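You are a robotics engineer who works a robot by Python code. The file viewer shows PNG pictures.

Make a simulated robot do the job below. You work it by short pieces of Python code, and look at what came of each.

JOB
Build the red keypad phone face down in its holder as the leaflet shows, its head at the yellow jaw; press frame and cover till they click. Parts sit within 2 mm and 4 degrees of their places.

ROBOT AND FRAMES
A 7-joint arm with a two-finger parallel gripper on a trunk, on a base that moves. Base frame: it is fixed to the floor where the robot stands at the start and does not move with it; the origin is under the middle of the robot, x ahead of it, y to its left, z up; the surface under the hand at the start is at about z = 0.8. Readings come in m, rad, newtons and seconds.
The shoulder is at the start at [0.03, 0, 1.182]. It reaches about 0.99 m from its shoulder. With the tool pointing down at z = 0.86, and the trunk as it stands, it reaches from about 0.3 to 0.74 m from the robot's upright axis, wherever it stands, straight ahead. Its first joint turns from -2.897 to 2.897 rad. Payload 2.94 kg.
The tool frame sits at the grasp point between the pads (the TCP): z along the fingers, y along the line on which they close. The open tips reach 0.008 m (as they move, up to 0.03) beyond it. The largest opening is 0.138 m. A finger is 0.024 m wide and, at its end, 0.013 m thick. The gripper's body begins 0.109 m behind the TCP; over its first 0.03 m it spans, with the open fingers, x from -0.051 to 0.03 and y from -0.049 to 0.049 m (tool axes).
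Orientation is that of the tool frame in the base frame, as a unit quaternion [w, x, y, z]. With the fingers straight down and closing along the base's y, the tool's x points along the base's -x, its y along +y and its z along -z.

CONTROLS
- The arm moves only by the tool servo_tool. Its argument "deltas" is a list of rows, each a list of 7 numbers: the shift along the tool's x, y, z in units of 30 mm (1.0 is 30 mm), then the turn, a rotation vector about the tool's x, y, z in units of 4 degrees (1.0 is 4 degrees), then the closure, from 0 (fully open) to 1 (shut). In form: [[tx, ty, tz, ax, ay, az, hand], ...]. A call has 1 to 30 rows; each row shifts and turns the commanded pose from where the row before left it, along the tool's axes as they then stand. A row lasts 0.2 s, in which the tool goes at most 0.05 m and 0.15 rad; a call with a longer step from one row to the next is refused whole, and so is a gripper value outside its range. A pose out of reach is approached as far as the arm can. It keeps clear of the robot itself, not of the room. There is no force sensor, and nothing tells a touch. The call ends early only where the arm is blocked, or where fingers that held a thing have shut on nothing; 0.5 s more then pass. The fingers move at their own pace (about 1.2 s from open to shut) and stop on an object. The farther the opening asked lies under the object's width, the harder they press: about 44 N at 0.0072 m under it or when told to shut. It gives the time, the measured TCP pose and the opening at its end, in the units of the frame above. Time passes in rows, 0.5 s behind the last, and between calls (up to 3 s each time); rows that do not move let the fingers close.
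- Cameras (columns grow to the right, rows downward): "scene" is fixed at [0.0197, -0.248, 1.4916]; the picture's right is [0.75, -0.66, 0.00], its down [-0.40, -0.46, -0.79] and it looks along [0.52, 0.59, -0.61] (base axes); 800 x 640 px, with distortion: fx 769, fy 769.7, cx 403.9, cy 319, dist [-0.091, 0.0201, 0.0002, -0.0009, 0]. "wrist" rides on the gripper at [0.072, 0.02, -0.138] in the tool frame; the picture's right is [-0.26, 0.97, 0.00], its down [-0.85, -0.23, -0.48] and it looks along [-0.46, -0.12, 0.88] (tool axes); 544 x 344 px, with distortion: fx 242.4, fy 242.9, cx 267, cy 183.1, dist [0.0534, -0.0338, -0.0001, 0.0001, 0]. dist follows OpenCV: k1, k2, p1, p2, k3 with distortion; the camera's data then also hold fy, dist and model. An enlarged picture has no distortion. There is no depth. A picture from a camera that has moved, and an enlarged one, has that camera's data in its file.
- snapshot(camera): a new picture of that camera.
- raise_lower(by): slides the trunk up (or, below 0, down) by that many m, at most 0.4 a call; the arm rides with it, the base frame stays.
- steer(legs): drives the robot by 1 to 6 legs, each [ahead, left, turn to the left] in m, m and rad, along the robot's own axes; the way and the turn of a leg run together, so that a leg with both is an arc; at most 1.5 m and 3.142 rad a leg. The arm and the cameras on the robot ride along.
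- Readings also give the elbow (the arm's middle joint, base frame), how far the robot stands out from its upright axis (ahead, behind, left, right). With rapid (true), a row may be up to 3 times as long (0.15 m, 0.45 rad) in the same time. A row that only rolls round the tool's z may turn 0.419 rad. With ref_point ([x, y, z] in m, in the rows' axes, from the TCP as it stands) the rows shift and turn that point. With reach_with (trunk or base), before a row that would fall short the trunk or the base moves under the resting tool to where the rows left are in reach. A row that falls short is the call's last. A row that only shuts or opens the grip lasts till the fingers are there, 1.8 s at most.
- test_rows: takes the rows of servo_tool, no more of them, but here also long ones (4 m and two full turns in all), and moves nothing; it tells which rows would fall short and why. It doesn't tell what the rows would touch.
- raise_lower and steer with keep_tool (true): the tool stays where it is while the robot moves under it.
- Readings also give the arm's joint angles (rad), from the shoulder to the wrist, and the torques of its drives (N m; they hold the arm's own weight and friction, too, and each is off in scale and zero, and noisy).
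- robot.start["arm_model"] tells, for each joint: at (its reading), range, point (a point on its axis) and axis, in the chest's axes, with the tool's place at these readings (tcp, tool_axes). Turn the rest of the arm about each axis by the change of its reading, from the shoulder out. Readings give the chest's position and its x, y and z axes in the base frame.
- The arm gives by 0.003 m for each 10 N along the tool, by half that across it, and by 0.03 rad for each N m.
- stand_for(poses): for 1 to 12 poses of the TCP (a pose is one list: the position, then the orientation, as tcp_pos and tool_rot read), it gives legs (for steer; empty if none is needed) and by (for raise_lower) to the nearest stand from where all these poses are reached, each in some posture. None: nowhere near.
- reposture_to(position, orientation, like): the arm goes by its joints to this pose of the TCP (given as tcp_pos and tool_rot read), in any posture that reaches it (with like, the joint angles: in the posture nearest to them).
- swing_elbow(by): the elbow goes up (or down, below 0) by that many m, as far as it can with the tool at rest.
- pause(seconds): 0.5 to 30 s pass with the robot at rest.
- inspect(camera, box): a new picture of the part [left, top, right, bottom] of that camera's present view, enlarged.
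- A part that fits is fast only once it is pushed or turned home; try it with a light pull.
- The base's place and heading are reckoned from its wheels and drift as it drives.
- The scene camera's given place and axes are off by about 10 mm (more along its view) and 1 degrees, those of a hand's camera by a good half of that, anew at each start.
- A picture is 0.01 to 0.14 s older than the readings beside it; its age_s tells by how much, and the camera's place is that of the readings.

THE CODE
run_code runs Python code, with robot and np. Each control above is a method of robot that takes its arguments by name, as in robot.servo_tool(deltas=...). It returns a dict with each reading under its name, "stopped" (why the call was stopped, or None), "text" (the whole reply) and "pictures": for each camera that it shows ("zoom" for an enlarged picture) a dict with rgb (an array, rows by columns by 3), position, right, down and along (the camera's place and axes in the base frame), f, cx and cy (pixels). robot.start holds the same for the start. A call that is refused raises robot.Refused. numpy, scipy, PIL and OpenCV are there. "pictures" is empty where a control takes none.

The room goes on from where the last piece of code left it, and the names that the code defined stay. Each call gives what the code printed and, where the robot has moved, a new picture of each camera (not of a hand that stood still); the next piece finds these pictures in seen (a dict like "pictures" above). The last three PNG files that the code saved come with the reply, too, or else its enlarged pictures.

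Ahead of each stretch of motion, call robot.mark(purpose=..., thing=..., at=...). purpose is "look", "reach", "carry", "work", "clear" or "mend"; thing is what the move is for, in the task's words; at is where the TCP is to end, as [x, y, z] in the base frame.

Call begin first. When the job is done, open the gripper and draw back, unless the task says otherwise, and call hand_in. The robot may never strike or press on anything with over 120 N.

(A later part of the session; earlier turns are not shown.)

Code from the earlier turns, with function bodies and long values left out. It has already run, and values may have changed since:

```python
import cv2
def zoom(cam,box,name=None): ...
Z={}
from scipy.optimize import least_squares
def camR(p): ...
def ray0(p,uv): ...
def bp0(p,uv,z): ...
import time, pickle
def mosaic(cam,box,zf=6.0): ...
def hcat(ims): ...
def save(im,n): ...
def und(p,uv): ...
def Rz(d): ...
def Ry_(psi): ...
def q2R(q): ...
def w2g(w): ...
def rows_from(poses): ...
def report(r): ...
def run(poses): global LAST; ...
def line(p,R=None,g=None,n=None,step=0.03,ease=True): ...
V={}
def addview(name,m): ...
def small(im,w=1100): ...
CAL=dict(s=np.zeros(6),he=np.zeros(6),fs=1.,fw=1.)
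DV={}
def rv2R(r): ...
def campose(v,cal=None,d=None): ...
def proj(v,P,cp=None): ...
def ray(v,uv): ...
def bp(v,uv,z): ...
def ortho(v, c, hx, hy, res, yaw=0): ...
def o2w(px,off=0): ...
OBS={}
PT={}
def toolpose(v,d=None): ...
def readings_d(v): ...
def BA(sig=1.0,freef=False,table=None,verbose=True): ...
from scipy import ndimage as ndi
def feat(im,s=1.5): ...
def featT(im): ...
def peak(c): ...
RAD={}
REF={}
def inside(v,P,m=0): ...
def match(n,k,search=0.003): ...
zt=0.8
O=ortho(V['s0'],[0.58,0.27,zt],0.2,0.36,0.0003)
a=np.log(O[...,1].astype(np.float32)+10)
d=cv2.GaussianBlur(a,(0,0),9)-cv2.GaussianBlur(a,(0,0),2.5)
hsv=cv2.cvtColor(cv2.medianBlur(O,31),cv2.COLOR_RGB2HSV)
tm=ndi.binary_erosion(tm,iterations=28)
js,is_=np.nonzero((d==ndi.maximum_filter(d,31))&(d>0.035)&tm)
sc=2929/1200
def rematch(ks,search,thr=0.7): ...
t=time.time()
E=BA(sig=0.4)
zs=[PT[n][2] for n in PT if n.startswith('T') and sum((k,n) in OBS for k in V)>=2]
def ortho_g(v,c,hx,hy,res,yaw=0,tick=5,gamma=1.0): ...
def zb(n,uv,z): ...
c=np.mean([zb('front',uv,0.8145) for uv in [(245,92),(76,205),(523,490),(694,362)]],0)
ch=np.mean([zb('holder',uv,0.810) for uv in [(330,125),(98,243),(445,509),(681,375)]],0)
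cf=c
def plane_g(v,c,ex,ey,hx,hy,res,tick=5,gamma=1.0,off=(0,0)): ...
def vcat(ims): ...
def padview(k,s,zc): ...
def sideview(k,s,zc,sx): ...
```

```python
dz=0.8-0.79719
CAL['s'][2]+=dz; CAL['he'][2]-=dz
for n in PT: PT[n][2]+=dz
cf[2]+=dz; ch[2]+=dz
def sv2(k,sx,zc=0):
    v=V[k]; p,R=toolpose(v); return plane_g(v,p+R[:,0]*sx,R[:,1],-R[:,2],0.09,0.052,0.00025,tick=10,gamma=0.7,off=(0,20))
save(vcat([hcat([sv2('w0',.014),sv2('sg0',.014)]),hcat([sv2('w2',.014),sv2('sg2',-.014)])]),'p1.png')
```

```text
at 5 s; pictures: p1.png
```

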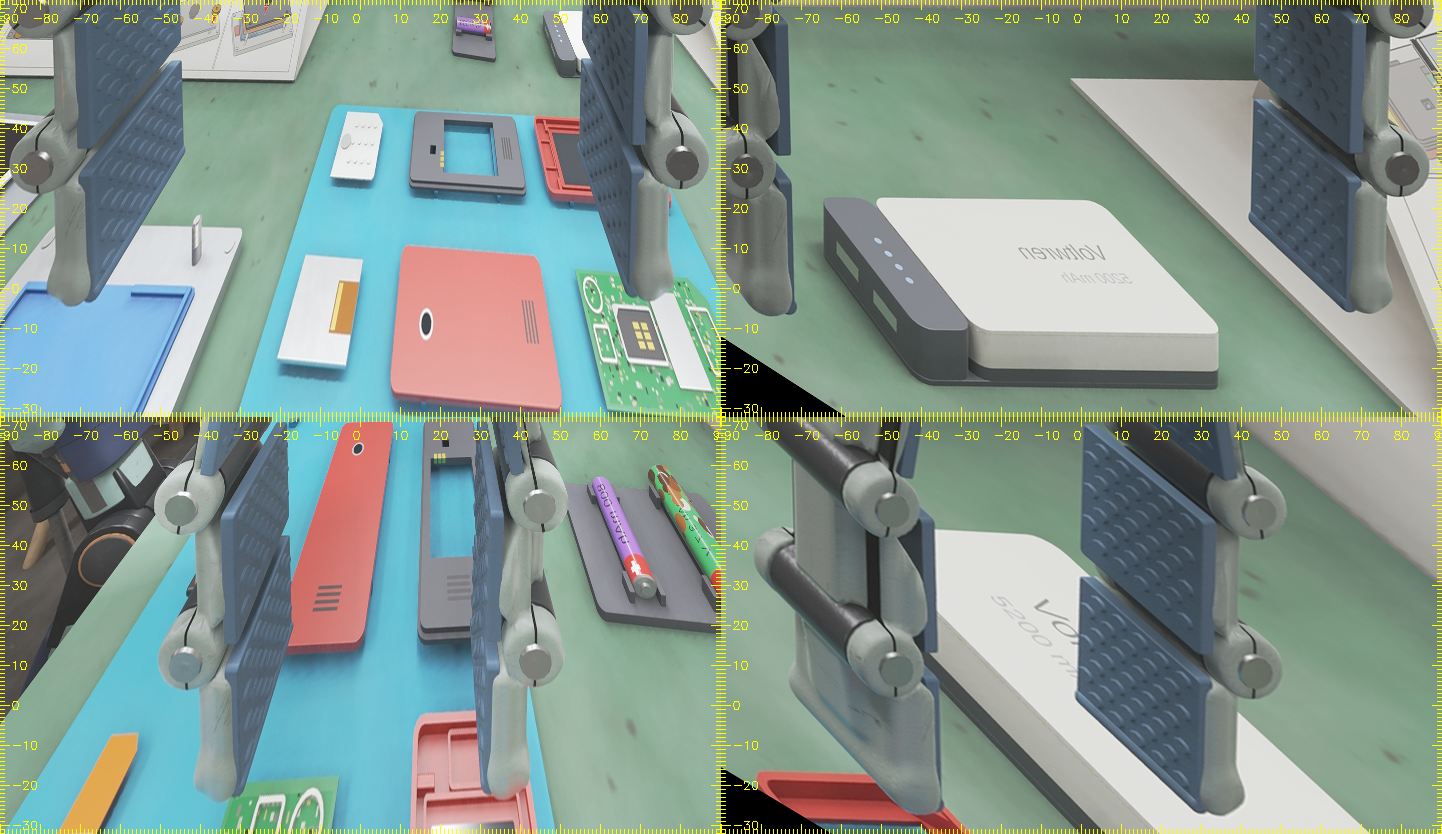

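```python
def boxhit(o,P,lo,hi):
    d=P-o; d=np.where(np.abs(d)<1e-12,1e-12,d); t1=(lo-o)/d; t2=(hi-o)/d
    tn=np.minimum(t1,t2).max(-1); tf=np.maximum(t1,t2).min(-1); return (tn<tf)&(tn<1)&(tf>0)
def tipz(w): return np.interp(w,[0,0.03,0.062,0.1,0.138],[0.029,0.0295,0.0282,0.0222,0.008])
def occl(v,P):
    if v.get('nohand'): return np.zeros(len(P),bool)
    p,R=toolpose(v); o=(campose(v)[0]-p)@R; Q=(P-p)@R; w=v['w']; tz=tipz(w); h=np.zeros(len(P),bool)
    for s in (1,-1):
        for (x,y0,y1,z0,z1) in [(.0127,w/2-.0006,w/2+.0125,tz-.08,tz+.0003),(.017,w/2+.002,w/2+.02,tz-.085,tz-.026)]:
            lo=np.array([-x,min(s*y0,s*y1),z0]); hi=np.array([x,max(s*y0,s*y1),z1]); h|=boxhit(o,Q,lo,hi)
    if v['cam']=='scene':
        h|=boxhit(o,Q,np.array([-.052,-.05,-.3]),np.array([.035,.05,-.107]))
        h|=boxhit(o,Q,np.array([-.017,-max(w/2+.02,.035),-.11]),np.array([.017,max(w/2+.02,.035),tz-.07]))
    return h
def sample_edges(v,segs,search,occ=None,binlen=0.002,minmag=0.012,pol=None):
    out=[]; cp=campose(v)
    if 'L' not in v: v['L']=np.log(v['rgb'].astype(np.float32)+25)
    for si,(A,B) in enumerate(segs):
        n=max(1,int(round(np.linalg.norm(B-A)/binlen))); ts=(np.arange(n)+.5)/n
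        M=A+ts[:,None]*(B-A); hid=occl(v,M)|occl(v,M+(B-A)/n/2)|occl(v,M-(B-A)/n/2) if occ!='none' else np.zeros(n,bool)
        if callable(occ): hid|=occ(cp[0],M)
        for t,m,hd in zip(ts,M,hid):
            if hd or not inside(v,m,12): continue
            a=proj(v,m-(B-A)/n/2,cp); b=proj(v,m+(B-A)/n/2,cp); c=proj(v,m,cp); tl=np.linalg.norm(b-a); td=(b-a)/tl; nd=np.array([-td[1],td[0]])
            sp=max(1.5,search*cp[2]/((m-cp[0])@cp[1][:,2])); ss=np.arange(-np.ceil(sp)-3,np.ceil(sp)+3.01,0.25); tt=np.linspace(-tl/2,tl/2,max(3,int(tl)))
            G=(c+ss[None,:,None]*nd+tt[:,None,None]*td).astype(np.float32)
            pr=cv2.remap(v['L'],G[...,0],G[...,1],cv2.INTER_CUBIC).mean(0); pr=np.exp(pr); g=ndi.gaussian_filter1d(pr,2.4,axis=0,order=1)*4/pr.mean(0); mag=np.linalg.norm(g,axis=1)
            pk=[i for i in range(1,len(ss)-1) if mag[i]>=mag[i-1] and mag[i]>mag[i+1] and abs(ss[i])<=sp and mag[i]>minmag]
            if not pk: continue
            i=max(pk,key=lambda i:mag[i]*np.exp(-0.5*(ss[i]/(0.7*sp))**2)); s=ss[i]+0.25*(mag[i-1]-mag[i+1])/(2*(mag[i-1]-2*mag[i]+mag[i+1]))
            out.append((si,t,c+s*nd,nd,mag[i]))
    return out
def fit(model,x0,ks,searches=(0.0008,0.0004,0.00025),prior=None,occ=None,binlen=0.002,minmag=0.012,info=None):
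    # model(x,viewname)-> array (n,2,3)
    x=np.array(x0,float); x00=x.copy(); prior=np.full(len(x),5.) if prior is None else np.array(prior,float)
    for se in searches:
        D={}
        for k in ks:
            o=sample_edges(V[k],np.array(model(x,k)),se,occ,binlen,minmag)
            if o: D[k]=[np.array([e[j] for e in o]) for j in range(5)]+[campose(V[k])]
        def f(x):
            r=[]
            for k,(si,t,c,nd,mg,cp) in D.items():
                S=np.array(model(x,k)); P=S[si,0]+t[:,None]*(S[si,1]-S[si,0]); r.append(((proj(V[k],P,cp)-c)*nd).sum(1)*np.minimum(1,mg/0.04)/0.3)
            return np.concatenate(r+[(x-x00)/prior])
        def fr(x):
            r=f(x); n=len(x); e=r[:-n]; return np.r_[np.sign(e)*np.sqrt(2*np.log1p(e*e/2)),r[-n:]]
        if se==searches[0]: x=least_squares(f,x,loss='soft_l1',f_scale=3).x
        s=least_squares(fr,x); x=s.x
    r=f(x)[:-len(x)]*0.3
    sd=np.sqrt(np.diag(np.linalg.inv(s.jac.T@s.jac)))
    if info is not None: info.update(n={k:len(D[k][0]) for k in D},med=float(np.median(np.abs(r))) if len(r) else None,inl=float(np.mean(np.abs(r)<0.6)) if len(r) else None,sd=sd)
    return x
def circ(c,ex,ey,r,n=16,a0=0,a1=360):
    a=np.radians(np.linspace(a0,a1,n+1)); rr=r/np.cos(np.radians(a1-a0)/n/2); P=c+rr*(np.cos(a)[:,None]*ex+np.sin(a)[:,None]*ey); return np.stack([P[:-1],P[1:]],1)
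def overlay(k,segs_list,c,r,size=600,gamma=0.8,cols=((255,255,0),(0,255,0),(255,0,255),(0,255,255))):
    v=V[k]; cp=campose(v); u=proj(v,c); s=size/2/(r*cp[2]/((np.array(c)-cp[0])@cp[1][:,2]))
    im=cv2.warpAffine(v['rgb'],np.array([[s,0,size/2-s*u[0]],[0,s,size/2-s*u[1]]]),(size,size),flags=cv2.INTER_CUBIC); im=(255*(im/255.)**gamma).astype(np.uint8)
    for segs,col in zip(segs_list,cols):
        for A,B in segs:
            a=(proj(v,A,cp)-u)*s+size/2; b=(proj(v,B,cp)-u)*s+size/2
            cv2.line(im,tuple(int(t) for t in np.round(a*16)),tuple(int(t) for t in np.round(b*16)),col,1,cv2.LINE_AA,4)
    return im
CAPS={}
def findcap(k,sx,sy,j,xc=0.0158,rng=3.0):
    v=V[k]; p,R=toolpose(v); y0=sy*(v['w']/2*1000+11.3); z0=tipz(v['w'])*1000-35.3-40*j
    if not inside(v,p+R@np.array([sx*xc,y0/1000,z0/1000]),30): return None
    c=p+R[:,0]*sx*xc; res=0.0001; n=int((4.3+rng+1)*10); xs=np.arange(-n,n+1)*res; X,Y=np.meshgrid(xs+y0/1000,xs+z0/1000)
    uv=proj(v,c+X[...,None]*R[:,1]+Y[...,None]*R[:,2]).astype(np.float32); g=np.minimum(feat(cv2.remap(v['rgb'],uv[...,0],uv[...,1],cv2.INTER_CUBIC),1.2),0.5)
    xx,yy=np.meshgrid(np.arange(-50,51),np.arange(-50,51)); ring=np.exp(-0.5*((np.hypot(xx,yy)-39.5)/1.5)**2).astype(np.float32)
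    pk=peak(cv2.matchTemplate(g,ring,cv2.TM_CCORR))
    if pk is None: return None
    md=lambda x,kk: circ(c+R[:,1]*x[0]/1000+R[:,2]*x[1]/1000,R[:,1],R[:,2],x[2]/1000)
    I={}; x=fit(md,[y0+pk[0]/10,z0+pk[1]/10,3.95],[k],(0.0004,0.00025),occ='none',info=I)
    P=c+R[:,1]*x[0]/1000+R[:,2]*x[1]/1000; CAPS[(k,sx,sy,j)]=proj(v,P)
    print(k,sx,sy,j,x.round(2),round(I['med'],2)); return overlay(k,[md(x,k)],P,0.007,230)
rows=[]
for k,sx in [('w0',1),('sg0',1),('w1',1),('w2',1),('sg2',-1)]:
    rows.append(hcat([i for i in [findcap(k,sx,sy,j) for sy in(-1,1) for j in (0,1)] if i is not None]))
save(vcat(rows),'p1.png')
```

```text
w0 1 -1 0 [-83.71 -25.03   4.03] 0.55
w0 1 1 0 [ 79.04 -24.33   3.86] 0.28
w0 1 1 1 [ 82.84 -64.46   3.93] 0.48
sg0 1 -1 0 [-81.99 -28.18   4.01] 0.61
w1 1 1 0 [ 62.1  -12.46   4.02] 0.26
w2 1 -1 1 [-39.21 -44.71   3.98] 0.19
w2 1 1 0 [44.66 -6.8   3.59] 0.2
w2 1 1 1 [ 41.15 -44.57   3.93] 0.35
sg2 -1 -1 0 [-40.52  -9.88   4.05] 0.2
sg2 -1 -1 1 [-42.71 -46.25   4.05] 0.35
sg2 -1 1 0 [ 41.38 -10.08   3.89] 0.11
sg2 -1 1 1 [ 42.37 -49.84   3.87] 0.08
at 5 s; pictures: p1.png
```

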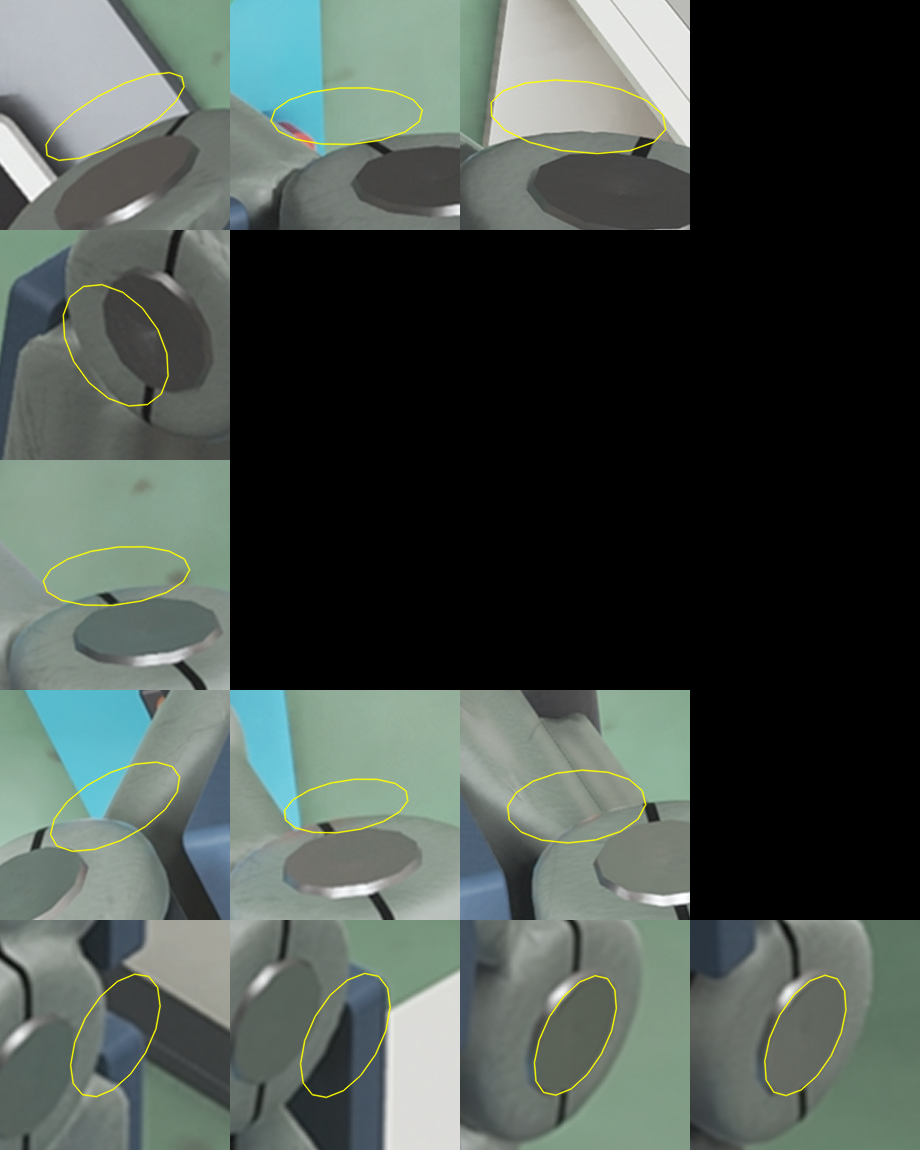

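```python
CAPS={}
def findcap(k,sx,sy,j,xc=0.014,rng=1.5,yz=None,pr=True):
    v=V[k]; p,R=toolpose(v); y0=sy*(v['w']/2*1000+13); z0=tipz(v['w'])*1000-38.5-39.5*j
    if yz is not None: y0,z0=yz
    if not inside(v,p+R@np.array([sx*xc,y0/1000,z0/1000]),30): return None
    c=p+R[:,0]*sx*xc; res=0.0001; n=int((5+rng)*10); xs=np.arange(-n,n+1)*res; X,Y=np.meshgrid(xs+y0/1000,xs+z0/1000)
    uv=proj(v,c+X[...,None]*R[:,1]+Y[...,None]*R[:,2]).astype(np.float32); g=np.minimum(feat(cv2.remap(v['rgb'],uv[...,0],uv[...,1],cv2.INTER_CUBIC),1.2),0.25)
    xx,yy=np.meshgrid(np.arange(-50,51),np.arange(-50,51)); rr=np.hypot(xx,yy); ring=np.exp(-0.5*((rr-39.5)/1.5)**2); ring=(ring/ring.sum()-(rr<35)/np.sum(rr<35)).astype(np.float32)
    pk=peak(cv2.matchTemplate(g,ring,cv2.TM_CCORR))
    if pk is None: return None
    md=lambda x,kk: circ(c+R[:,1]*x[0]/1000+R[:,2]*x[1]/1000,R[:,1],R[:,2],x[2]/1000)
    I={}; x=fit(md,[y0+pk[0]/10,z0+pk[1]/10,3.95],[k],(0.0003,0.0002),occ='none',info=I)
    P=c+R[:,1]*x[0]/1000+R[:,2]*x[1]/1000; CAPS[(k,sx,sy,j)]=proj(v,P)
    if pr: print(k,sx,sy,j,x.round(2),round(I['med'],2))
    return overlay(k,[md(x,k)],P,0.007,230)
rows=[]
for k,sx,L in [('w0',1,[(-80.7,-30.3),(-83,-70),(80.7,-31.3),(83,-70.5)]),('sg0',1,[(-83.5,-29),(-85,-69),(80.5,-29.5),(82,-69)]),('w1',1,[(-62.5,-16.5),(-64,-56),(62.5,-17),(64,-56.5)]),('w2',1,[(-44,-10.5),(-45,-49.3),(43.8,-10.7),(44.5,-50)]),('sg2',-1,[(-46.5,-9),(-47,-49),(43.5,-9.3),(44,-49)])]:
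    rows.append(hcat([i for i in [findcap(k,sx,sy,j,yz=L[(sy+1)+j]) for sy in(-1,1) for j in (0,1)] if i is not None]))
save(vcat(rows),'p1.png')
```

```text
w0 1 -1 0 [-81.64 -29.49   3.87] 0.09
w0 1 -1 1 [-82.64 -68.88   3.88] 0.14
w0 1 1 0 [ 80.8  -30.65   3.79] 0.16
w0 1 1 1 [ 81.8  -69.59   3.79] 0.18
sg0 1 -1 0 [-83.39 -28.95   3.89] 0.1
sg0 1 -1 1 [-84.34 -68.76   3.88] 0.09
sg0 1 1 0 [ 80.61 -29.54   3.86] 0.11
sg0 1 1 1 [ 81.68 -69.22   3.87] 0.08
w1 1 -1 0 [-62.8  -15.49   3.84] 0.07
w1 1 -1 1 [-63.81 -54.73   3.85] 0.1
w1 1 1 0 [ 62.3  -16.44   3.8 ] 0.14
w1 1 1 1 [ 63.33 -55.4    3.8 ] 0.19
w2 1 -1 0 [-44.09  -9.47   3.86] 0.16
w2 1 -1 1 [-45.09 -48.7    3.84] 0.1
w2 1 1 0 [ 43.88 -10.24   3.81] 0.13
w2 1 1 1 [ 44.92 -49.24   3.83] 0.22
sg2 -1 -1 0 [-45.96  -8.48   3.93] 0.1
sg2 -1 -1 1 [-46.96 -48.38   3.9 ] 0.08
sg2 -1 1 0 [43.84 -7.95  3.92] 0.1
sg2 -1 1 1 [ 44.83 -47.88   3.89] 0.08
at 5 s; pictures: p1.png
```

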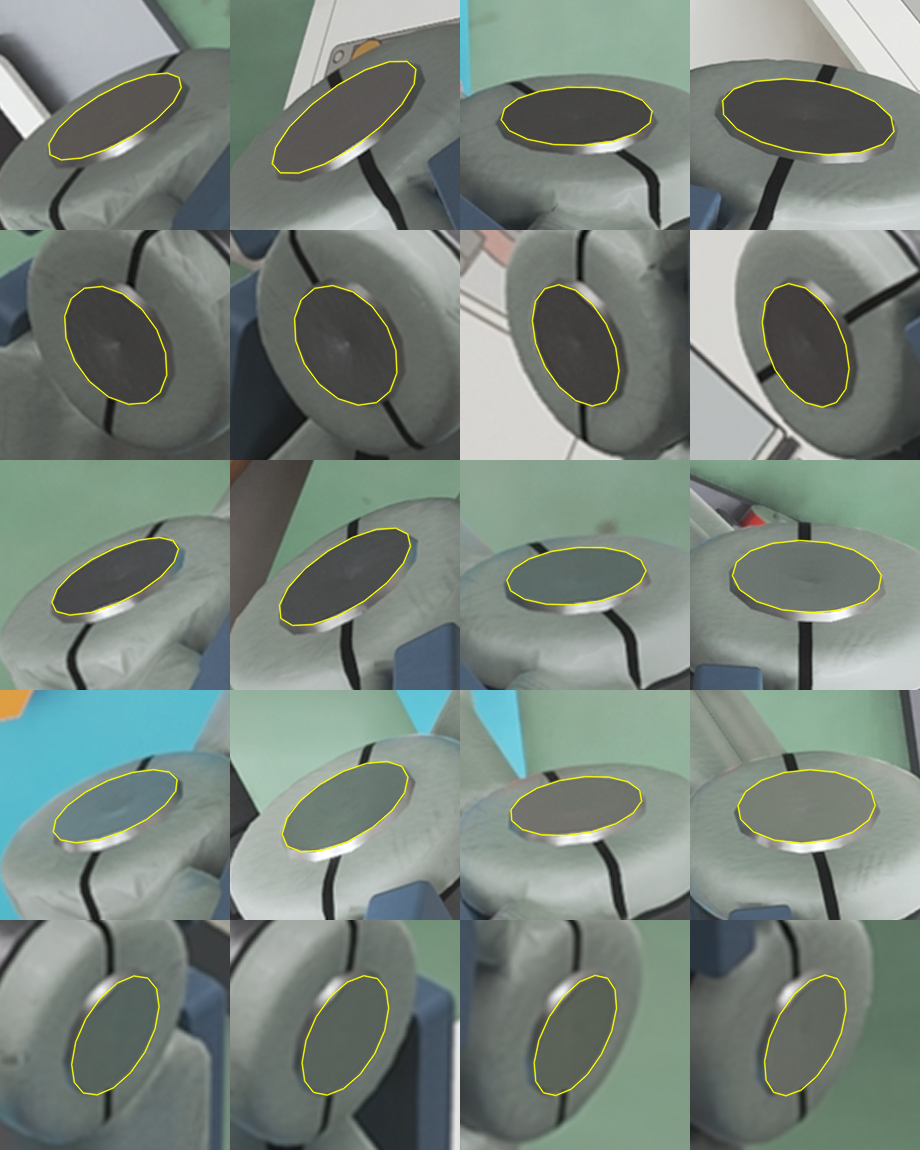

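```python
FG=dict(g=np.array([13.,1.0,40.])); FS={}
def capP(g,fs,sx,sy,j): return np.array([sx*g[0],sy*(fs[0]+g[1]*j),fs[1]-g[2]*j])/1000
def BA(sig=0.2,verbose=True,use=None):
    use=list(V) if use is None else use
    names=[n for n in PT if sum((k,n) in OBS for k in use)>=2]; idx={n:i for i,n in enumerate(names)}
    vs=[k for k in use if any((k,n) in OBS for n in names)]
    stops=sorted({V[k]['stop'] for k in vs if V[k]['cam']=='wrist'}); sv={V[k]['stop']:k for k in vs if V[k]['cam']=='wrist'}
    rd={s:readings_d(V[sv[s]]) for s in stops}
    ob={k:(np.array([idx[n] for n in names if (k,n) in OBS]),np.array([OBS[(k,n)] for n in names if (k,n) in OBS])) for k in vs}
    tb=[idx[n] for n in names if n.startswith('T')]; caps=[c for c in CAPS if V[c[0]]['stop'] in stops]
    for s in stops:
        w=V[sv[s]]['w']; FS.setdefault(s,np.array([w*500+13.5,tipz(w)*1000-37]))
    x0=np.r_[CAL['s'],CAL['he'],FG['g']/1000,np.concatenate([np.r_[DV.get(s,np.zeros(6)),FS[s]/1000] for s in stops]),np.concatenate([PT[n] for n in names])]
    def unpack(x):
        cal=dict(s=x[:6],he=x[6:12],fs=1.,fw=1.); D={s:x[15+8*i:21+8*i] for i,s in enumerate(stops)}; F={s:x[21+8*i:23+8*i]*1000 for i,s in enumerate(stops)}; P=x[15+8*len(stops):].reshape(-1,3); return cal,x[12:15]*1000,D,F,P
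    def f(x,det=False):
        cal,g,D,F,P=unpack(x); r=[];dd={};cps={k:campose(V[k],cal,D.get(V[k]['stop'])) for k in set(vs)|{c[0] for c in caps}}
        for k in vs:
            v=V[k]; e=proj(v,P[ob[k][0]],cps[k])-ob[k][1]; dd[k]=e
            e=e/sig; nn=np.linalg.norm(e,axis=1,keepdims=True); r.append((e*np.sqrt(np.log1p((nn/2)**2)*4+1e-18)/(nn+1e-9)).ravel())
        ce=[]
        for c in caps:
            v=V[c[0]]; p,R=toolpose(v,D[v['stop']]); ce.append(proj(v,p+R@capP(g,F[v['stop']],*c[1:]),cps[c[0]])-CAPS[c])
        if det: return dd,np.array(ce)
        r+= [np.ravel(ce)/0.3,cal['s']/np.array([.012]*3+[.018]*3),cal['he']/np.array([.006]*3+[.01]*3)]
        for s in stops: r+=[(D[s][:3]-rd[s][1][:3])/.0006,(D[s][3:]-rd[s][1][3:])/.0015,(D[s][3:]-rd[s][0][3:])/.0015]
        r.append((P[tb,2]-0.8)/0.00005)
        return np.concatenate(r)
    s=least_squares(f,x0,x_scale=1e-3,method='lm')
    cal,g,D,F,P=unpack(s.x); CAL.update(cal); DV.update(D); FS.update(F); FG['g']=g
    for n in names: PT[n]=P[idx[n]].copy()
    dd,ce=f(s.x,True)
    if verbose:
        print('scene',CAL['s'][:3]*1000,np.degrees(CAL['s'][3:]),'he',CAL['he'][:3]*1000,np.degrees(CAL['he'][3:]),'cost',s.cost,'g',g,'cap rms',np.sqrt((ce**2).mean()),np.abs(ce).max())
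        for k in vs: print(k,len(dd[k]),'med px',np.median(np.linalg.norm(dd[k],axis=1)).round(2),'max',np.linalg.norm(dd[k],axis=1).max().round(1),*([(DV[V[k]['stop']][:3]*1000).round(2),np.degrees(DV[V[k]['stop']][3:]).round(2),FS[V[k]['stop']],V[k]['w']] if V[k]['cam']=='wrist' else []))
    return {(k,names[i]):np.linalg.norm(e) for k in vs for i,e in zip(ob[k][0],dd[k])}
E=BA(); rematch(['w0','w1','w2'],0.001); E=BA()
for n in ['lens','cont','Gfg','Glcd','Gb1','Gpc1']: print(n,PT[n])
for k in ['w0','w1','w2']: print(k,[ (np.r_[d[:3]*1000,np.degrees(d[3:])]).round(2) for d in readings_d(V[k])])
save(vcat([hcat([padview('w0',1,2),padview('w0',-1,2),padview('sg0',1,2)]),hcat([padview('w1',-1,15),padview('w2',-1,22),padview('sg2',1,22)]),hcat([sideview('w2',1,22,.0115),sideview('sg2',-1,22,-.0115),sideview('sg2',1,22,-.0115)])]),'p1.png')
```

```text
scene [ -9.2631 -12.9471  13.2657] [ 0.9268 -0.6765 -0.671 ] he [ 6.9212 -0.0023 -1.4268] [ 0.1537  0.2382 -0.3968] cost 40.317473281803665 g [13.18    1.0045 39.9566] cap rms 0.13252159263959482 0.31014453679699727
s0 49 med px 0.07 max 0.3
w0 44 med px 0.1 max 0.3 [ 0.79 -0.18  0.13] [0.02 0.   0.05] [ 82.7256 -28.7168] 0.1381
w1 31 med px 0.08 max 0.4 [ 0.72 -0.24 -1.47] [ 0.21  0.   -0.18] [ 63.7273 -14.2779] 0.0999
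w2 28 med px 0.07 max 0.2 [ 0.52 -0.05  0.55] [-0.11  0.15 -0.07] [44.817  -8.0603] 0.062
scene [ -9.2548 -12.9543  13.2653] [ 0.9272 -0.676  -0.6707] he [ 6.9218 -0.0018 -1.4264] [ 0.1538  0.2381 -0.3967] cost 40.286270213150445 g [13.1799  1.0046 39.9567] cap rms 0.13258160088376417 0.31118915731758534
s0 49 med px 0.07 max 0.3
w0 44 med px 0.1 max 0.3 [ 0.79 -0.18  0.13] [0.02 0.01 0.05] [ 82.7261 -28.7159] 0.1381
w1 31 med px 0.08 max 0.4 [ 0.72 -0.24 -1.47] [ 0.21  0.   -0.18] [ 63.7277 -14.2769] 0.0999
w2 28 med px 0.07 max 0.2 [ 0.52 -0.05  0.55] [-0.11  0.15 -0.07] [44.8171 -8.0594] 0.062
lens [0.5314 0.1111 0.8157]
cont [0.5282 0.2688 0.8123]
Gfg [0.61   0.1918 0.8181]
Glcd [0.5389 0.0449 0.8139]
Gb1 [0.4596 0.3114 0.8165]
Gpc1 [0.5429 0.263  0.8122]
w0 [array([1.24, 1.86, 0.01, 0.  , 0.07, 0.04]), array([-0.1 ,  0.5 ,  0.6 ,  0.  ,  0.11,  0.11])]
w1 [array([ 1.31,  0.99, -1.92,  0.25, -0.08, -0.17]), array([ 0.7 ,  0.2 , -1.6 ,  0.21, -0.09, -0.31])]
w2 [array([ 1.01,  1.55,  0.92, -0.06,  0.17,  0.04]), array([ 1.4 , -1.2 ,  0.2 , -0.08,  0.08, -0.03])]
at 5 s; pictures: p1.png
```

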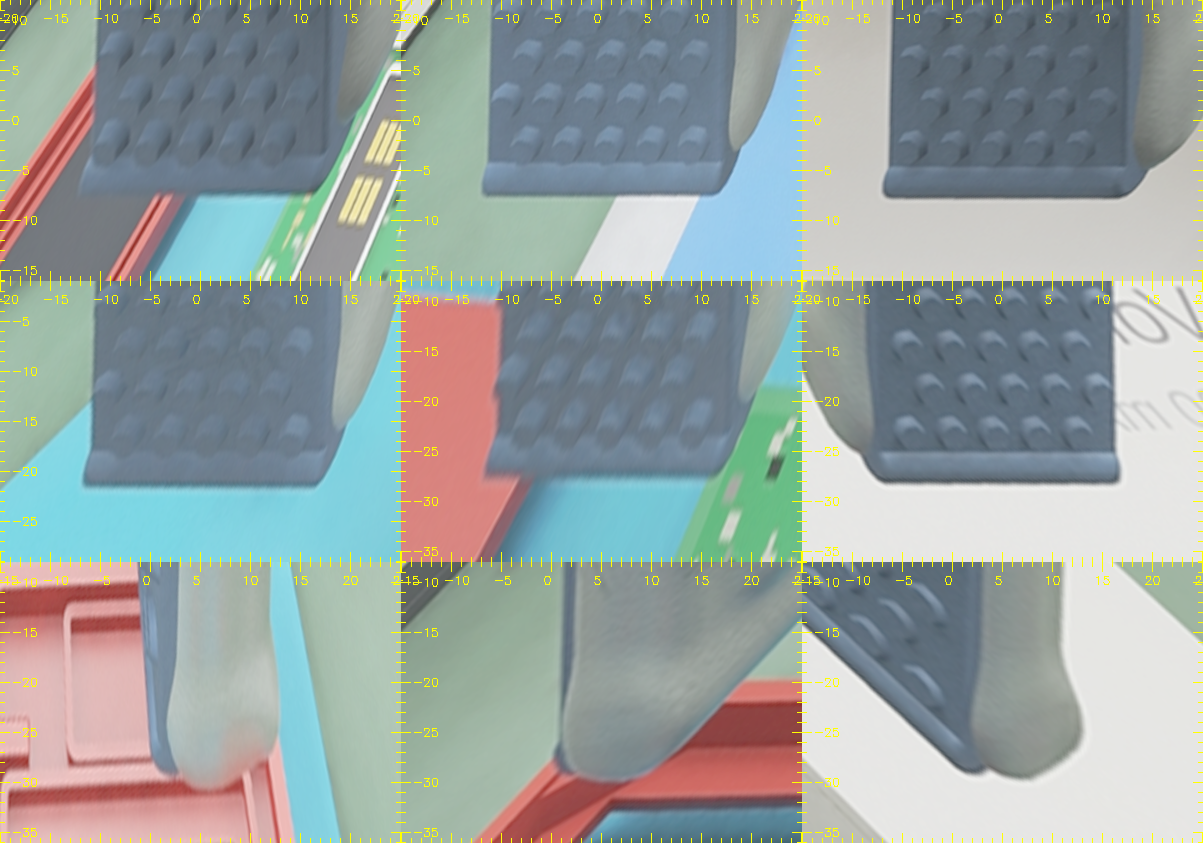

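```python
def capz(w): return -73.33+np.sqrt(66.19**2-(w*500+13.75-33.83)**2)
def tipz(w): return (capz(w)+37.2)/1000
def T(pose,L):
    # pose: x,y,z (mm), yaw (deg) [, rx, ry deg]; L in mm -> metres
    R=Rz(pose[3])
    if len(pose)>4: R=R@rv2R(np.radians([pose[4],pose[5],0]))
    return (np.array(L,float)@R.T+np.array(pose[:3]))/1000
def rect(x0,x1,y0,y1,z,m=1.0,sides='lrbt'):
    d=dict(l=[(x0,y0+m,z),(x0,y1-m,z)],r=[(x1,y0+m,z),(x1,y1-m,z)],b=[(x0+m,y0,z),(x1-m,y0,z)],t=[(x0+m,y1,z),(x1-m,y1,z)])
    return [d[s] for s in sides]
def crect(hx,hy,z,m=1.0,sides='lrbt',c=(0,0)): return rect(c[0]-hx,c[0]+hx,c[1]-hy,c[1]+hy,z,m,sides)
def pf(name,x,I): print(name,np.round(x,2),'sd',np.round(I['sd'],2),I['n'],'med',round(I['med'],2),'inl',round(I['inl'],2))
cf=np.mean([zb('front',uv,0.8173) for uv in [(245,92),(76,205),(523,490),(694,362)]],0)
I={}
md=lambda x,k: T(x[:4],crect(x[4],x[5],0,9)+crect(x[6],x[7],x[8],7))
x=fit(md,[cf[0]*1000,cf[1]*1000,817.5,2,22.2,54.5,24,56.3,0],['s0','w1','w2'],info=I); pf('shell',x,I); shell0=x[:4].copy(); shrim=x[4:].copy()
allseg=[md(x,0)]
def subrect(name,pose,x0,ks,m=1.2,sides='lrbt',searches=(0.0005,0.0003,0.0002),prior=None):
    md=lambda x,k: T(pose,rect(*x,m,sides[k] if isinstance(sides,dict) else sides)); I={}; x=fit(md,x0,ks,searches,info=I,prior=prior); pf(name,x,I); allseg.append(T(pose,rect(*x,m))); return x
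ks=['s0','w1','w2']
subrect('window',shell0,[-16,16,-37.7,5.5,-5.3],ks)
subrect('keyhole',shell0,[-18,18,13,50,-5.5],ks,sides=dict(s0='rbt',w1='lrbt',w2='lrbt'))
subrect('lcd pocket',shell0,[-18.3,18.3,-41.3,8.3,-2.5],ks)
subrect('ear pocket',shell0,[-7.5,7.5,-52.8,-43.5,-2.5],ks)
save(hcat([overlay(k,allseg,shell0[:3]/1000,0.06,750) for k in ['s0','w2']]),'p1.png')
save(overlay('w1',allseg,shell0[:3]/1000,0.06,1000),'p2.png')
```

```text
shell [605.48 282.92 817.98   2.59  22.44  54.58  24.53  56.71  -0.06] sd [0.01 0.01 0.01 0.01 0.01 0.01 0.01 0.01 0.01] {'s0': 241, 'w1': 236, 'w2': 221} med 0.11 inl 0.99
window [-16.46  16.46 -37.35   5.17  -5.36] sd [0.01 0.02 0.12 0.02 0.03] {'s0': 26, 'w1': 55, 'w2': 50} med 0.09 inl 1.0
keyhole [-18.27  18.31  13.65  49.96  -5.38] sd [0.01 0.01 0.02 0.01 0.02] {'s0': 37, 'w1': 66, 'w2': 68} med 0.08 inl 0.94
lcd pocket [-18.46  18.49 -41.1    8.71  -2.46] sd [0.01 0.01 0.02 0.01 0.02] {'s0': 82, 'w1': 82, 'w2': 74} med 0.11 inl 0.95
ear pocket [ -7.85   8.21 -52.55 -43.42  -2.8 ] sd [0.04 0.07 0.04 0.02 0.04] {'s0': 15, 'w1': 20, 'w2': 12} med 0.34 inl 0.94
at 5 s; pictures: p1.png, p2.png
```

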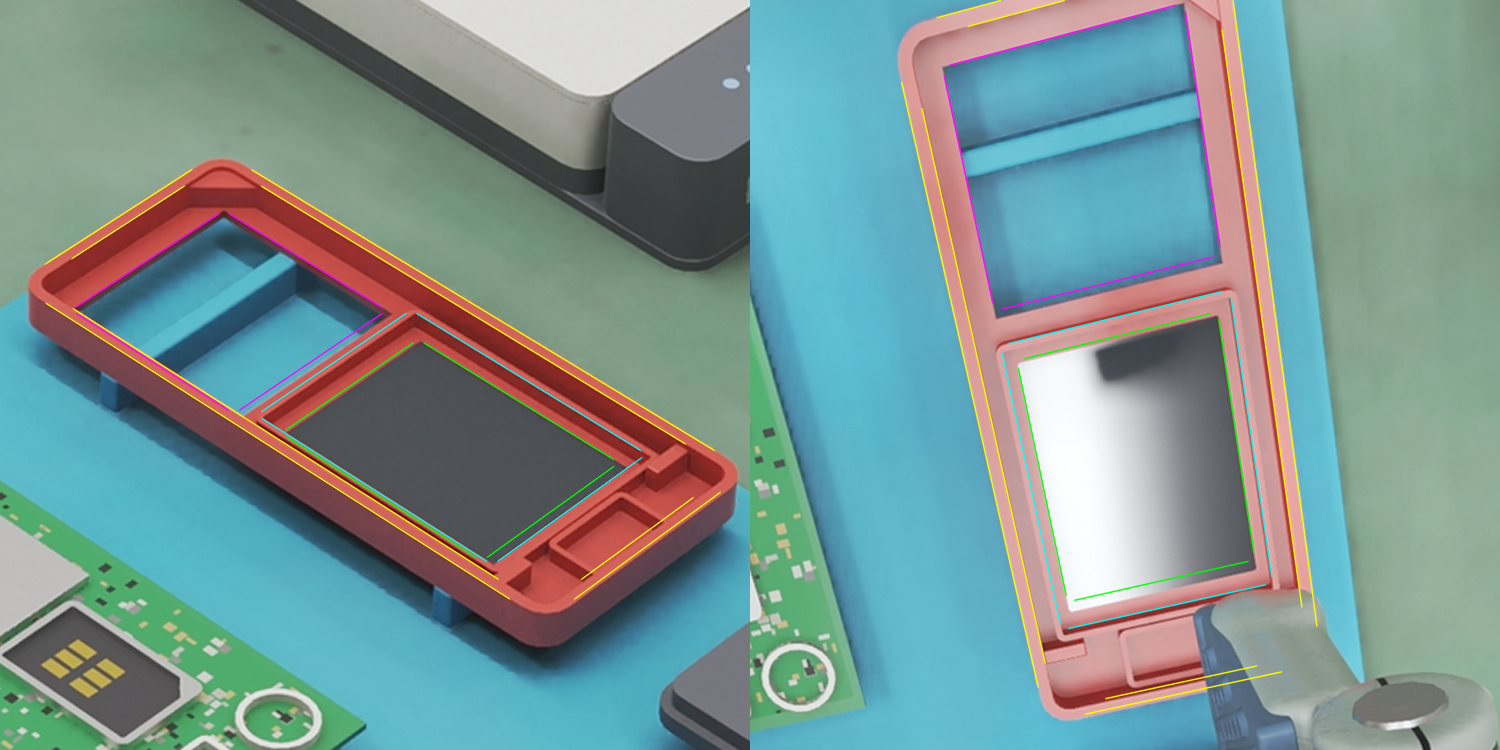

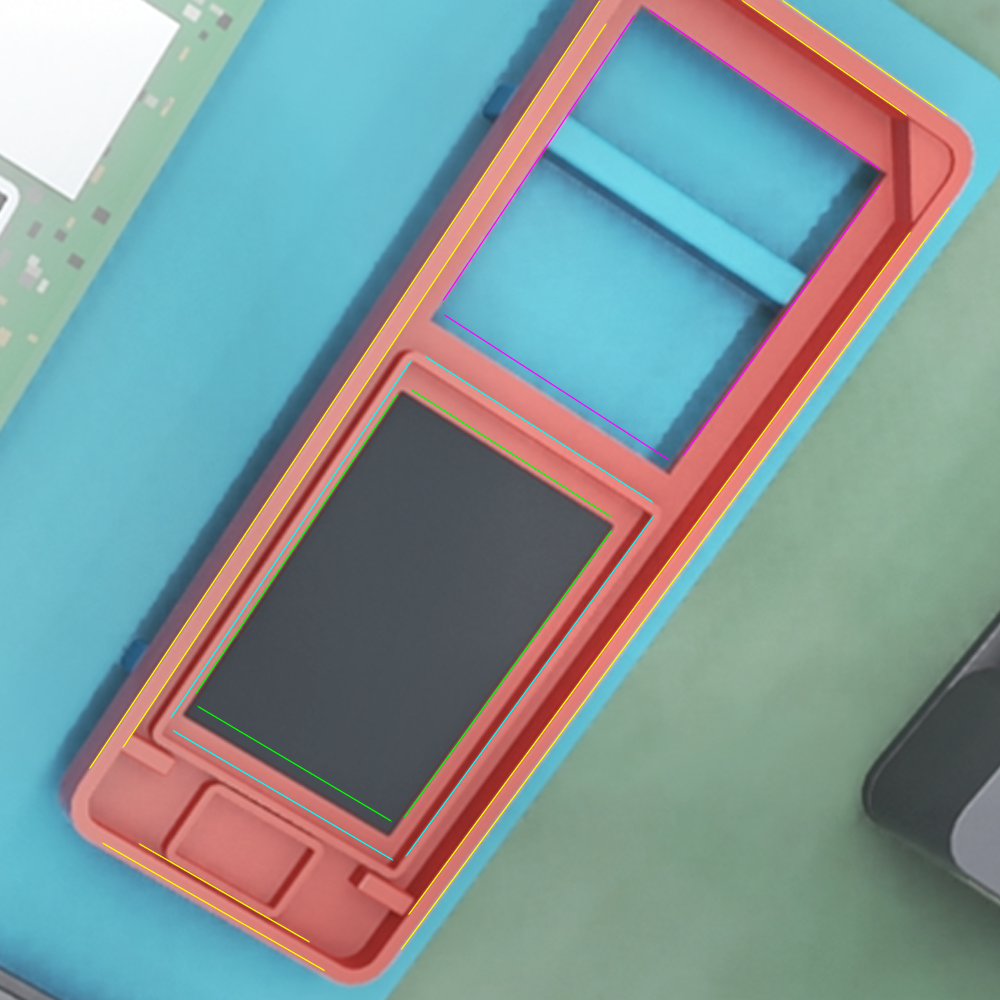

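```python
COLS=[(1,0,0),(0,1,0),(0,0.35,1),(0.7,0,0.7),(0.6,0.6,0)]
def xsec(pose,axis,along,ur,zr,ks,res=0.04,gain=6):
    us=np.arange(ur[0],ur[1]+1e-6,res); zs=np.arange(zr[1],zr[0]-1e-6,-res); out=np.zeros((len(zs),len(us),3))
    a=0 if axis=='x' else 1; zm=np.mean(zr)
    for k,col in zip(ks,COLS):
        v=V[k]; o=(campose(v)[0]*1000-np.array(pose[:3]))@Rz(pose[3])
        ue=np.arange(ur[0]-15,ur[1]+15,0.02); al=np.linspace(along[0],along[1],40)
        L=np.zeros((len(al),len(ue),3)); L[...,a]=ue; L[...,1-a]=al[:,None]; L[...,2]=zm
        uv=proj(v,T(pose,L)).astype(np.float32); pr=cv2.remap(v['rgb'].astype(np.float32),uv[...,0],uv[...,1],cv2.INTER_CUBIC).mean(0)+25
        g=np.linalg.norm(ndi.gaussian_filter1d(pr,3,axis=0,order=1)/ndi.gaussian_filter1d(pr,15,axis=0),axis=1)*50
        pk=np.zeros_like(g); i=np.nonzero((g[1:-1]>g[:-2])&(g[1:-1]>=g[2:]))[0]+1; pk[i]=np.clip(g[i]*gain/6-0.04,0,1)**0.5; pk=ndi.maximum_filter1d(pk,3); pk=ndi.gaussian_filter1d(pk,1)
        U,Zz=np.meshgrid(us,zs); Um=o[a]+(U-o[a])*(zm-o[2])/(Zz-o[2]); out+=np.interp(Um,ue,pk)[...,None]*np.array(col)
    im=np.clip(out*300,0,255).astype(np.uint8)
    for u in range(int(np.ceil(ur[0])),int(np.floor(ur[1]))+1):
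        x=int(round((u-ur[0])/res))
        if u%2==0: cv2.putText(im,str(u),(x-9,12),0,0.38,(255,255,255),1)
        for z in range(int(np.ceil(zr[0])),int(np.floor(zr[1]))+1):
            y=int(round((zr[1]-z)/res)); cv2.circle(im,(x,y),1,(150,150,150),-1)
    for z in range(int(np.ceil(zr[0])),int(np.floor(zr[1]))+1): cv2.putText(im,str(z),(2,int(round((zr[1]-z)/res))+4),0,0.38,(255,255,255),1)
    return np.pad(im,((0,3),(0,3),(0,0)),constant_values=255)
ks=['s0','w1','w2','w0']
save(vcat([hcat([xsec(shell0,'y',(-3,2),(-59,-36),(-9,2),ks),xsec(shell0,'y',(-8,8),(3,16),(-9,2),ks[:3]),xsec(shell0,'y',(-8,5),(46,59),(-9,2),ks[:3])]),
 hcat([xsec(shell0,'x',(-25,-5),(-27,-14),(-9,2),ks[:3]),xsec(shell0,'x',(-25,-5),(14,27),(-9,2),ks[:3]),xsec(shell0,'x',(-50,-48),(-12,12),(-9,2),ks)])]),'p1.png')
```

```text
at 5 s; pictures: p1.png
```

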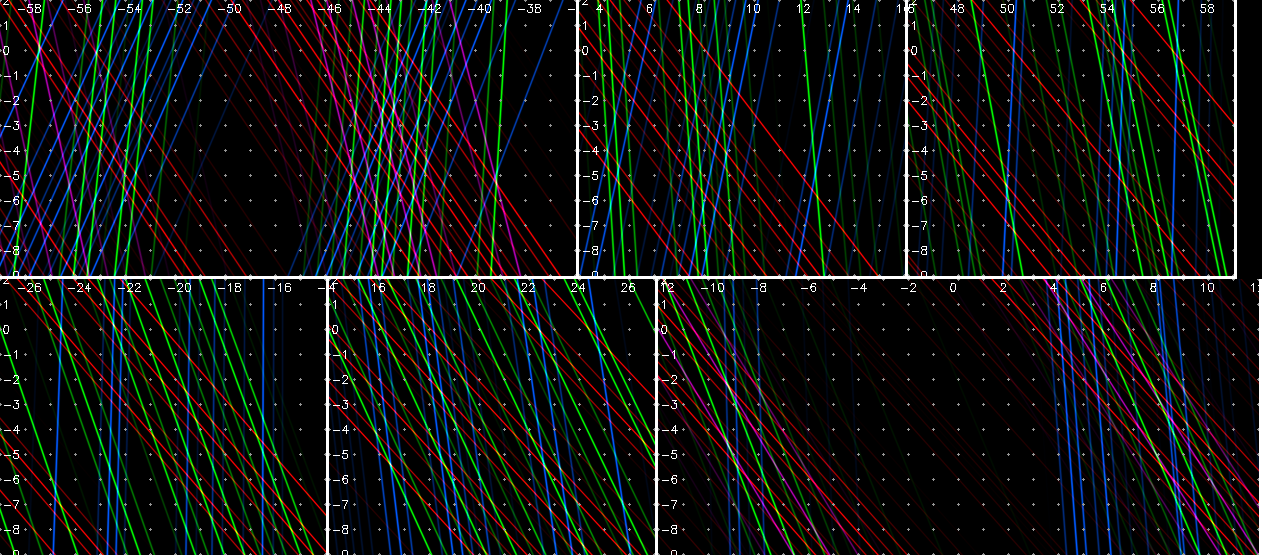

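```python
I={}
md=lambda x,k: T(x[:4],crect(x[4],x[5],0,9)+crect(x[6],x[7],x[8],7))
x=fit(md,[605.5,282.5,818,2.59,22.45,55,24.5,57,0],['s0','w1','w2'],info=I); pf('shell',x,I); shell0=x[:4].copy(); shrim=x[4:].copy()
allseg=[md(x,0)]; ks=['s0','w1','w2']
subrect('window',shell0,[-16.5,16.5,-38.8,5.1,-5.3],ks)
subrect('keyhole',shell0,[-18.3,18.3,12.9,50.4,-5.4],ks,sides=dict(s0='rbt',w1='lrbt',w2='lrbt'))
subrect('lcd pocket',shell0,[-18.5,18.5,-41.8,8.1,-2.45],ks)
subrect('ear pocket',shell0,[-8,8,-53.2,-44.2,-2.45],ks)
def ov(pose,k,c,hx,hy,res=0.08,gamma=0.8):
    R=Rz(pose[3]); return plane_g(V[k],T(pose,[0,0,c[2]]),R[:,0],R[:,1],hx/1000,hy/1000,res/1000,gamma=gamma,off=(int(c[0]),int(c[1])))
save(vcat([hcat([ov(shell0,k,(0,-48,-2.45),27,15) for k in kk]) for kk in (['s0','w1'],['w0','w2'])]+[hcat([ov(shell0,k,(0,50,-0.5),27,10) for k in ['s0','w2']])]),'p1.png')
```

```text
shell [605.48 282.6  817.99   2.59  22.44  54.89  24.53  57.02  -0.04] sd [0.01 0.01 0.01 0.01 0.01 0.01 0.01 0.01 0.01] {'s0': 254, 'w1': 254, 'w2': 233} med 0.11 inl 1.0
window [-16.45  16.45 -38.9    4.94  -5.34] sd [0.01 0.01 0.01 0.01 0.02] {'s0': 51, 'w1': 72, 'w2': 72} med 0.11 inl 0.99
keyhole [-18.26  18.33  12.65  50.27  -5.41] sd [0.01 0.01 0.01 0.01 0.02] {'s0': 52, 'w1': 70, 'w2': 70} med 0.09 inl 1.0
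lcd pocket [-18.45  18.49 -41.94   7.97  -2.44] sd [0.01 0.01 0.01 0.01 0.02] {'s0': 81, 'w1': 82, 'w2': 73} med 0.14 inl 0.97
ear pocket [ -7.95   7.91 -53.37 -44.48  -2.38] sd [0.03 0.04 0.02 0.02 0.03] {'s0': 20, 'w1': 20, 'w2': 13} med 0.11 inl 1.0
at 5 s; pictures: p1.png
```

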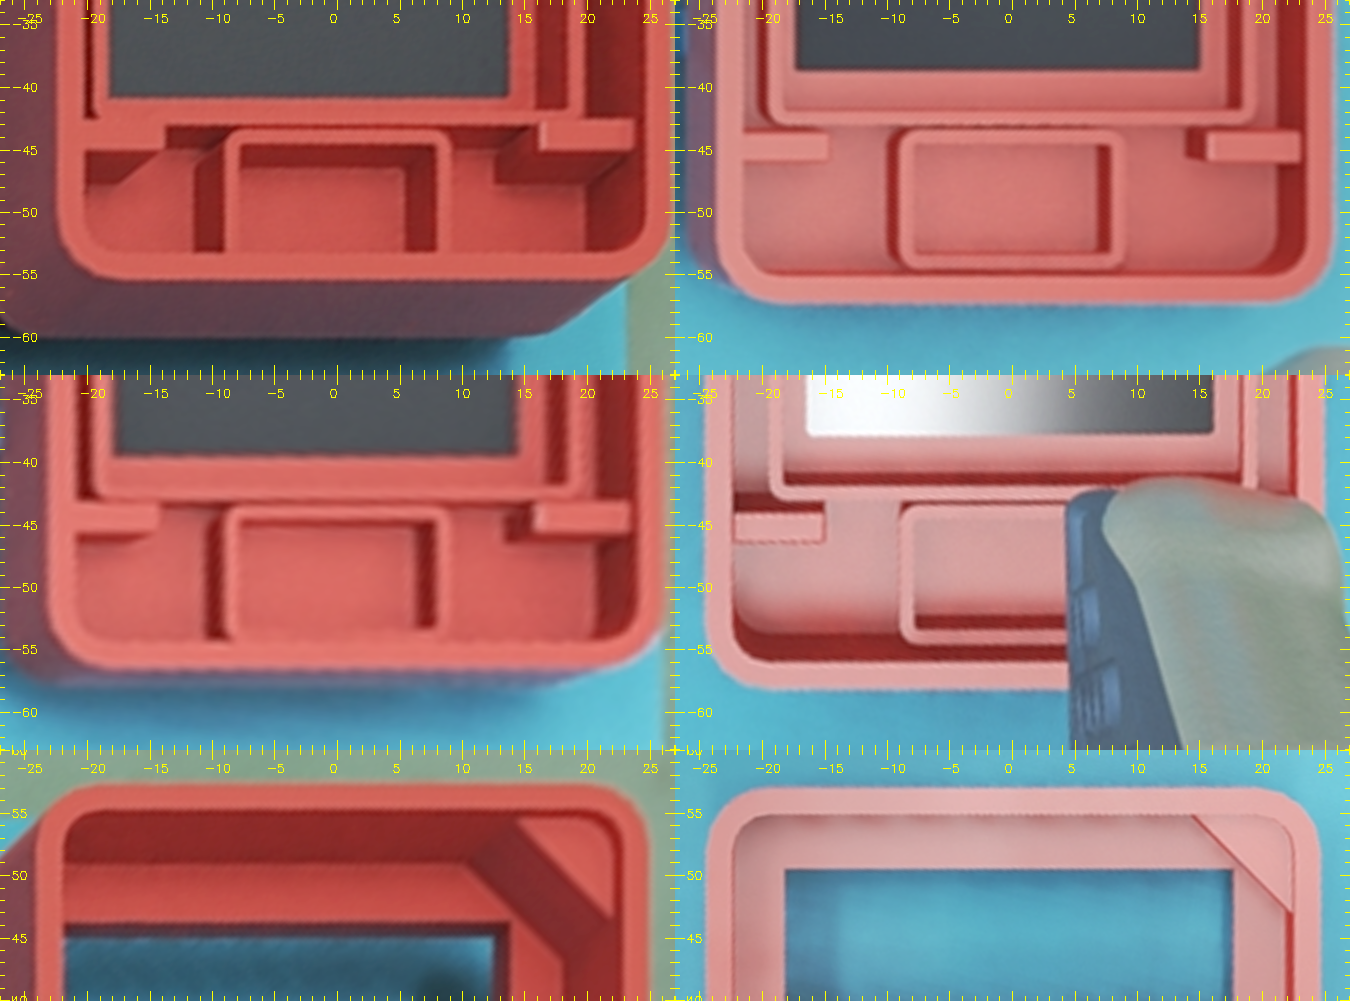

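```python
def cz(n,pts,z): return np.r_[np.mean([zb(n,uv,z/1000) for uv in pts],0)*1000,2.3]
P0=dict(shell=shell0)
P0['lcd']=cz('lcd',[(208,306),(77,428),(330,601),(459,473)],813.9)
P0['key']=cz('lcd',[(576,331),(718,190),(357,193),(498,58)],814.5)
P0['ear']=cz('small',[(697,527)],815)
P0['vib']=cz('small',[(488,372)],815)
P0['cam']=cz('small',[(292,227)],815)
P0['spk']=cz('small',[(109,88)],815)
P0['sim']=cz('batt',[(529,400),(569,523)],811.9)
P0['batt']=cz('batt',[(228,108),(88,200),(290,352),(432,250)],816.5)
P0['board']=cz('board',[(113,216),(661,358)],812.2)
P0['frame']=cz('frame',[(234,94),(77,220),(580,537),(735,400)],818.1)
P0['cover']=np.r_[(PT['lens']*1000+Rz(2.3)@np.array([0,0,0])),2.3]; P0['cover'][:3]=np.mean([bp(V['s0'],np.array(uv)*sc,0.8157) for uv in [(660,415),(597,465),(776,590),(839,533)]],0)*1000
for n in P0: print(n,P0[n])
kk=['s0','w0','w1','w2']
save(vcat([hcat([ov(P0[n],k,(0,0,0),13,9,0.07) for k in kk]) for n in ['ear','vib','cam','spk']]),'p1.png')
save(vcat([hcat([ov(P0[n],k,(0,0,0),26,hy,0.14) for k in kk]) for n,hy in [('lcd',28),('key',27),('batt',30)]]),'p2.png')
save(hcat([ov(P0['board'],k,(0,0,0),25,52,0.1) for k in ['s0','w1','w2']]),'p3.png')
```

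```text
shell [605.4844 282.6034 817.9908   2.5876]
lcd [538.5177  32.1934 813.9      2.3   ]
key [615.9692  35.6272 814.5      2.3   ]
ear [461.3353  24.3004 815.       2.3   ]
vib [459.0739  74.0947 815.       2.3   ]
cam [456.7404 123.9763 815.       2.3   ]
spk [455.094  174.3722 815.       2.3   ]
sim [451.7789 228.4527 811.9      2.3   ]
batt [448.6154 301.3868 816.5      2.3   ]
board [527.5185 278.5175 812.2      2.3   ]
frame [611.1858 148.5276 818.1      2.3   ]
cover [532.66   144.6181 815.7      2.3   ]
at 5 s; pictures: p1.png, p2.png, p3.png
```

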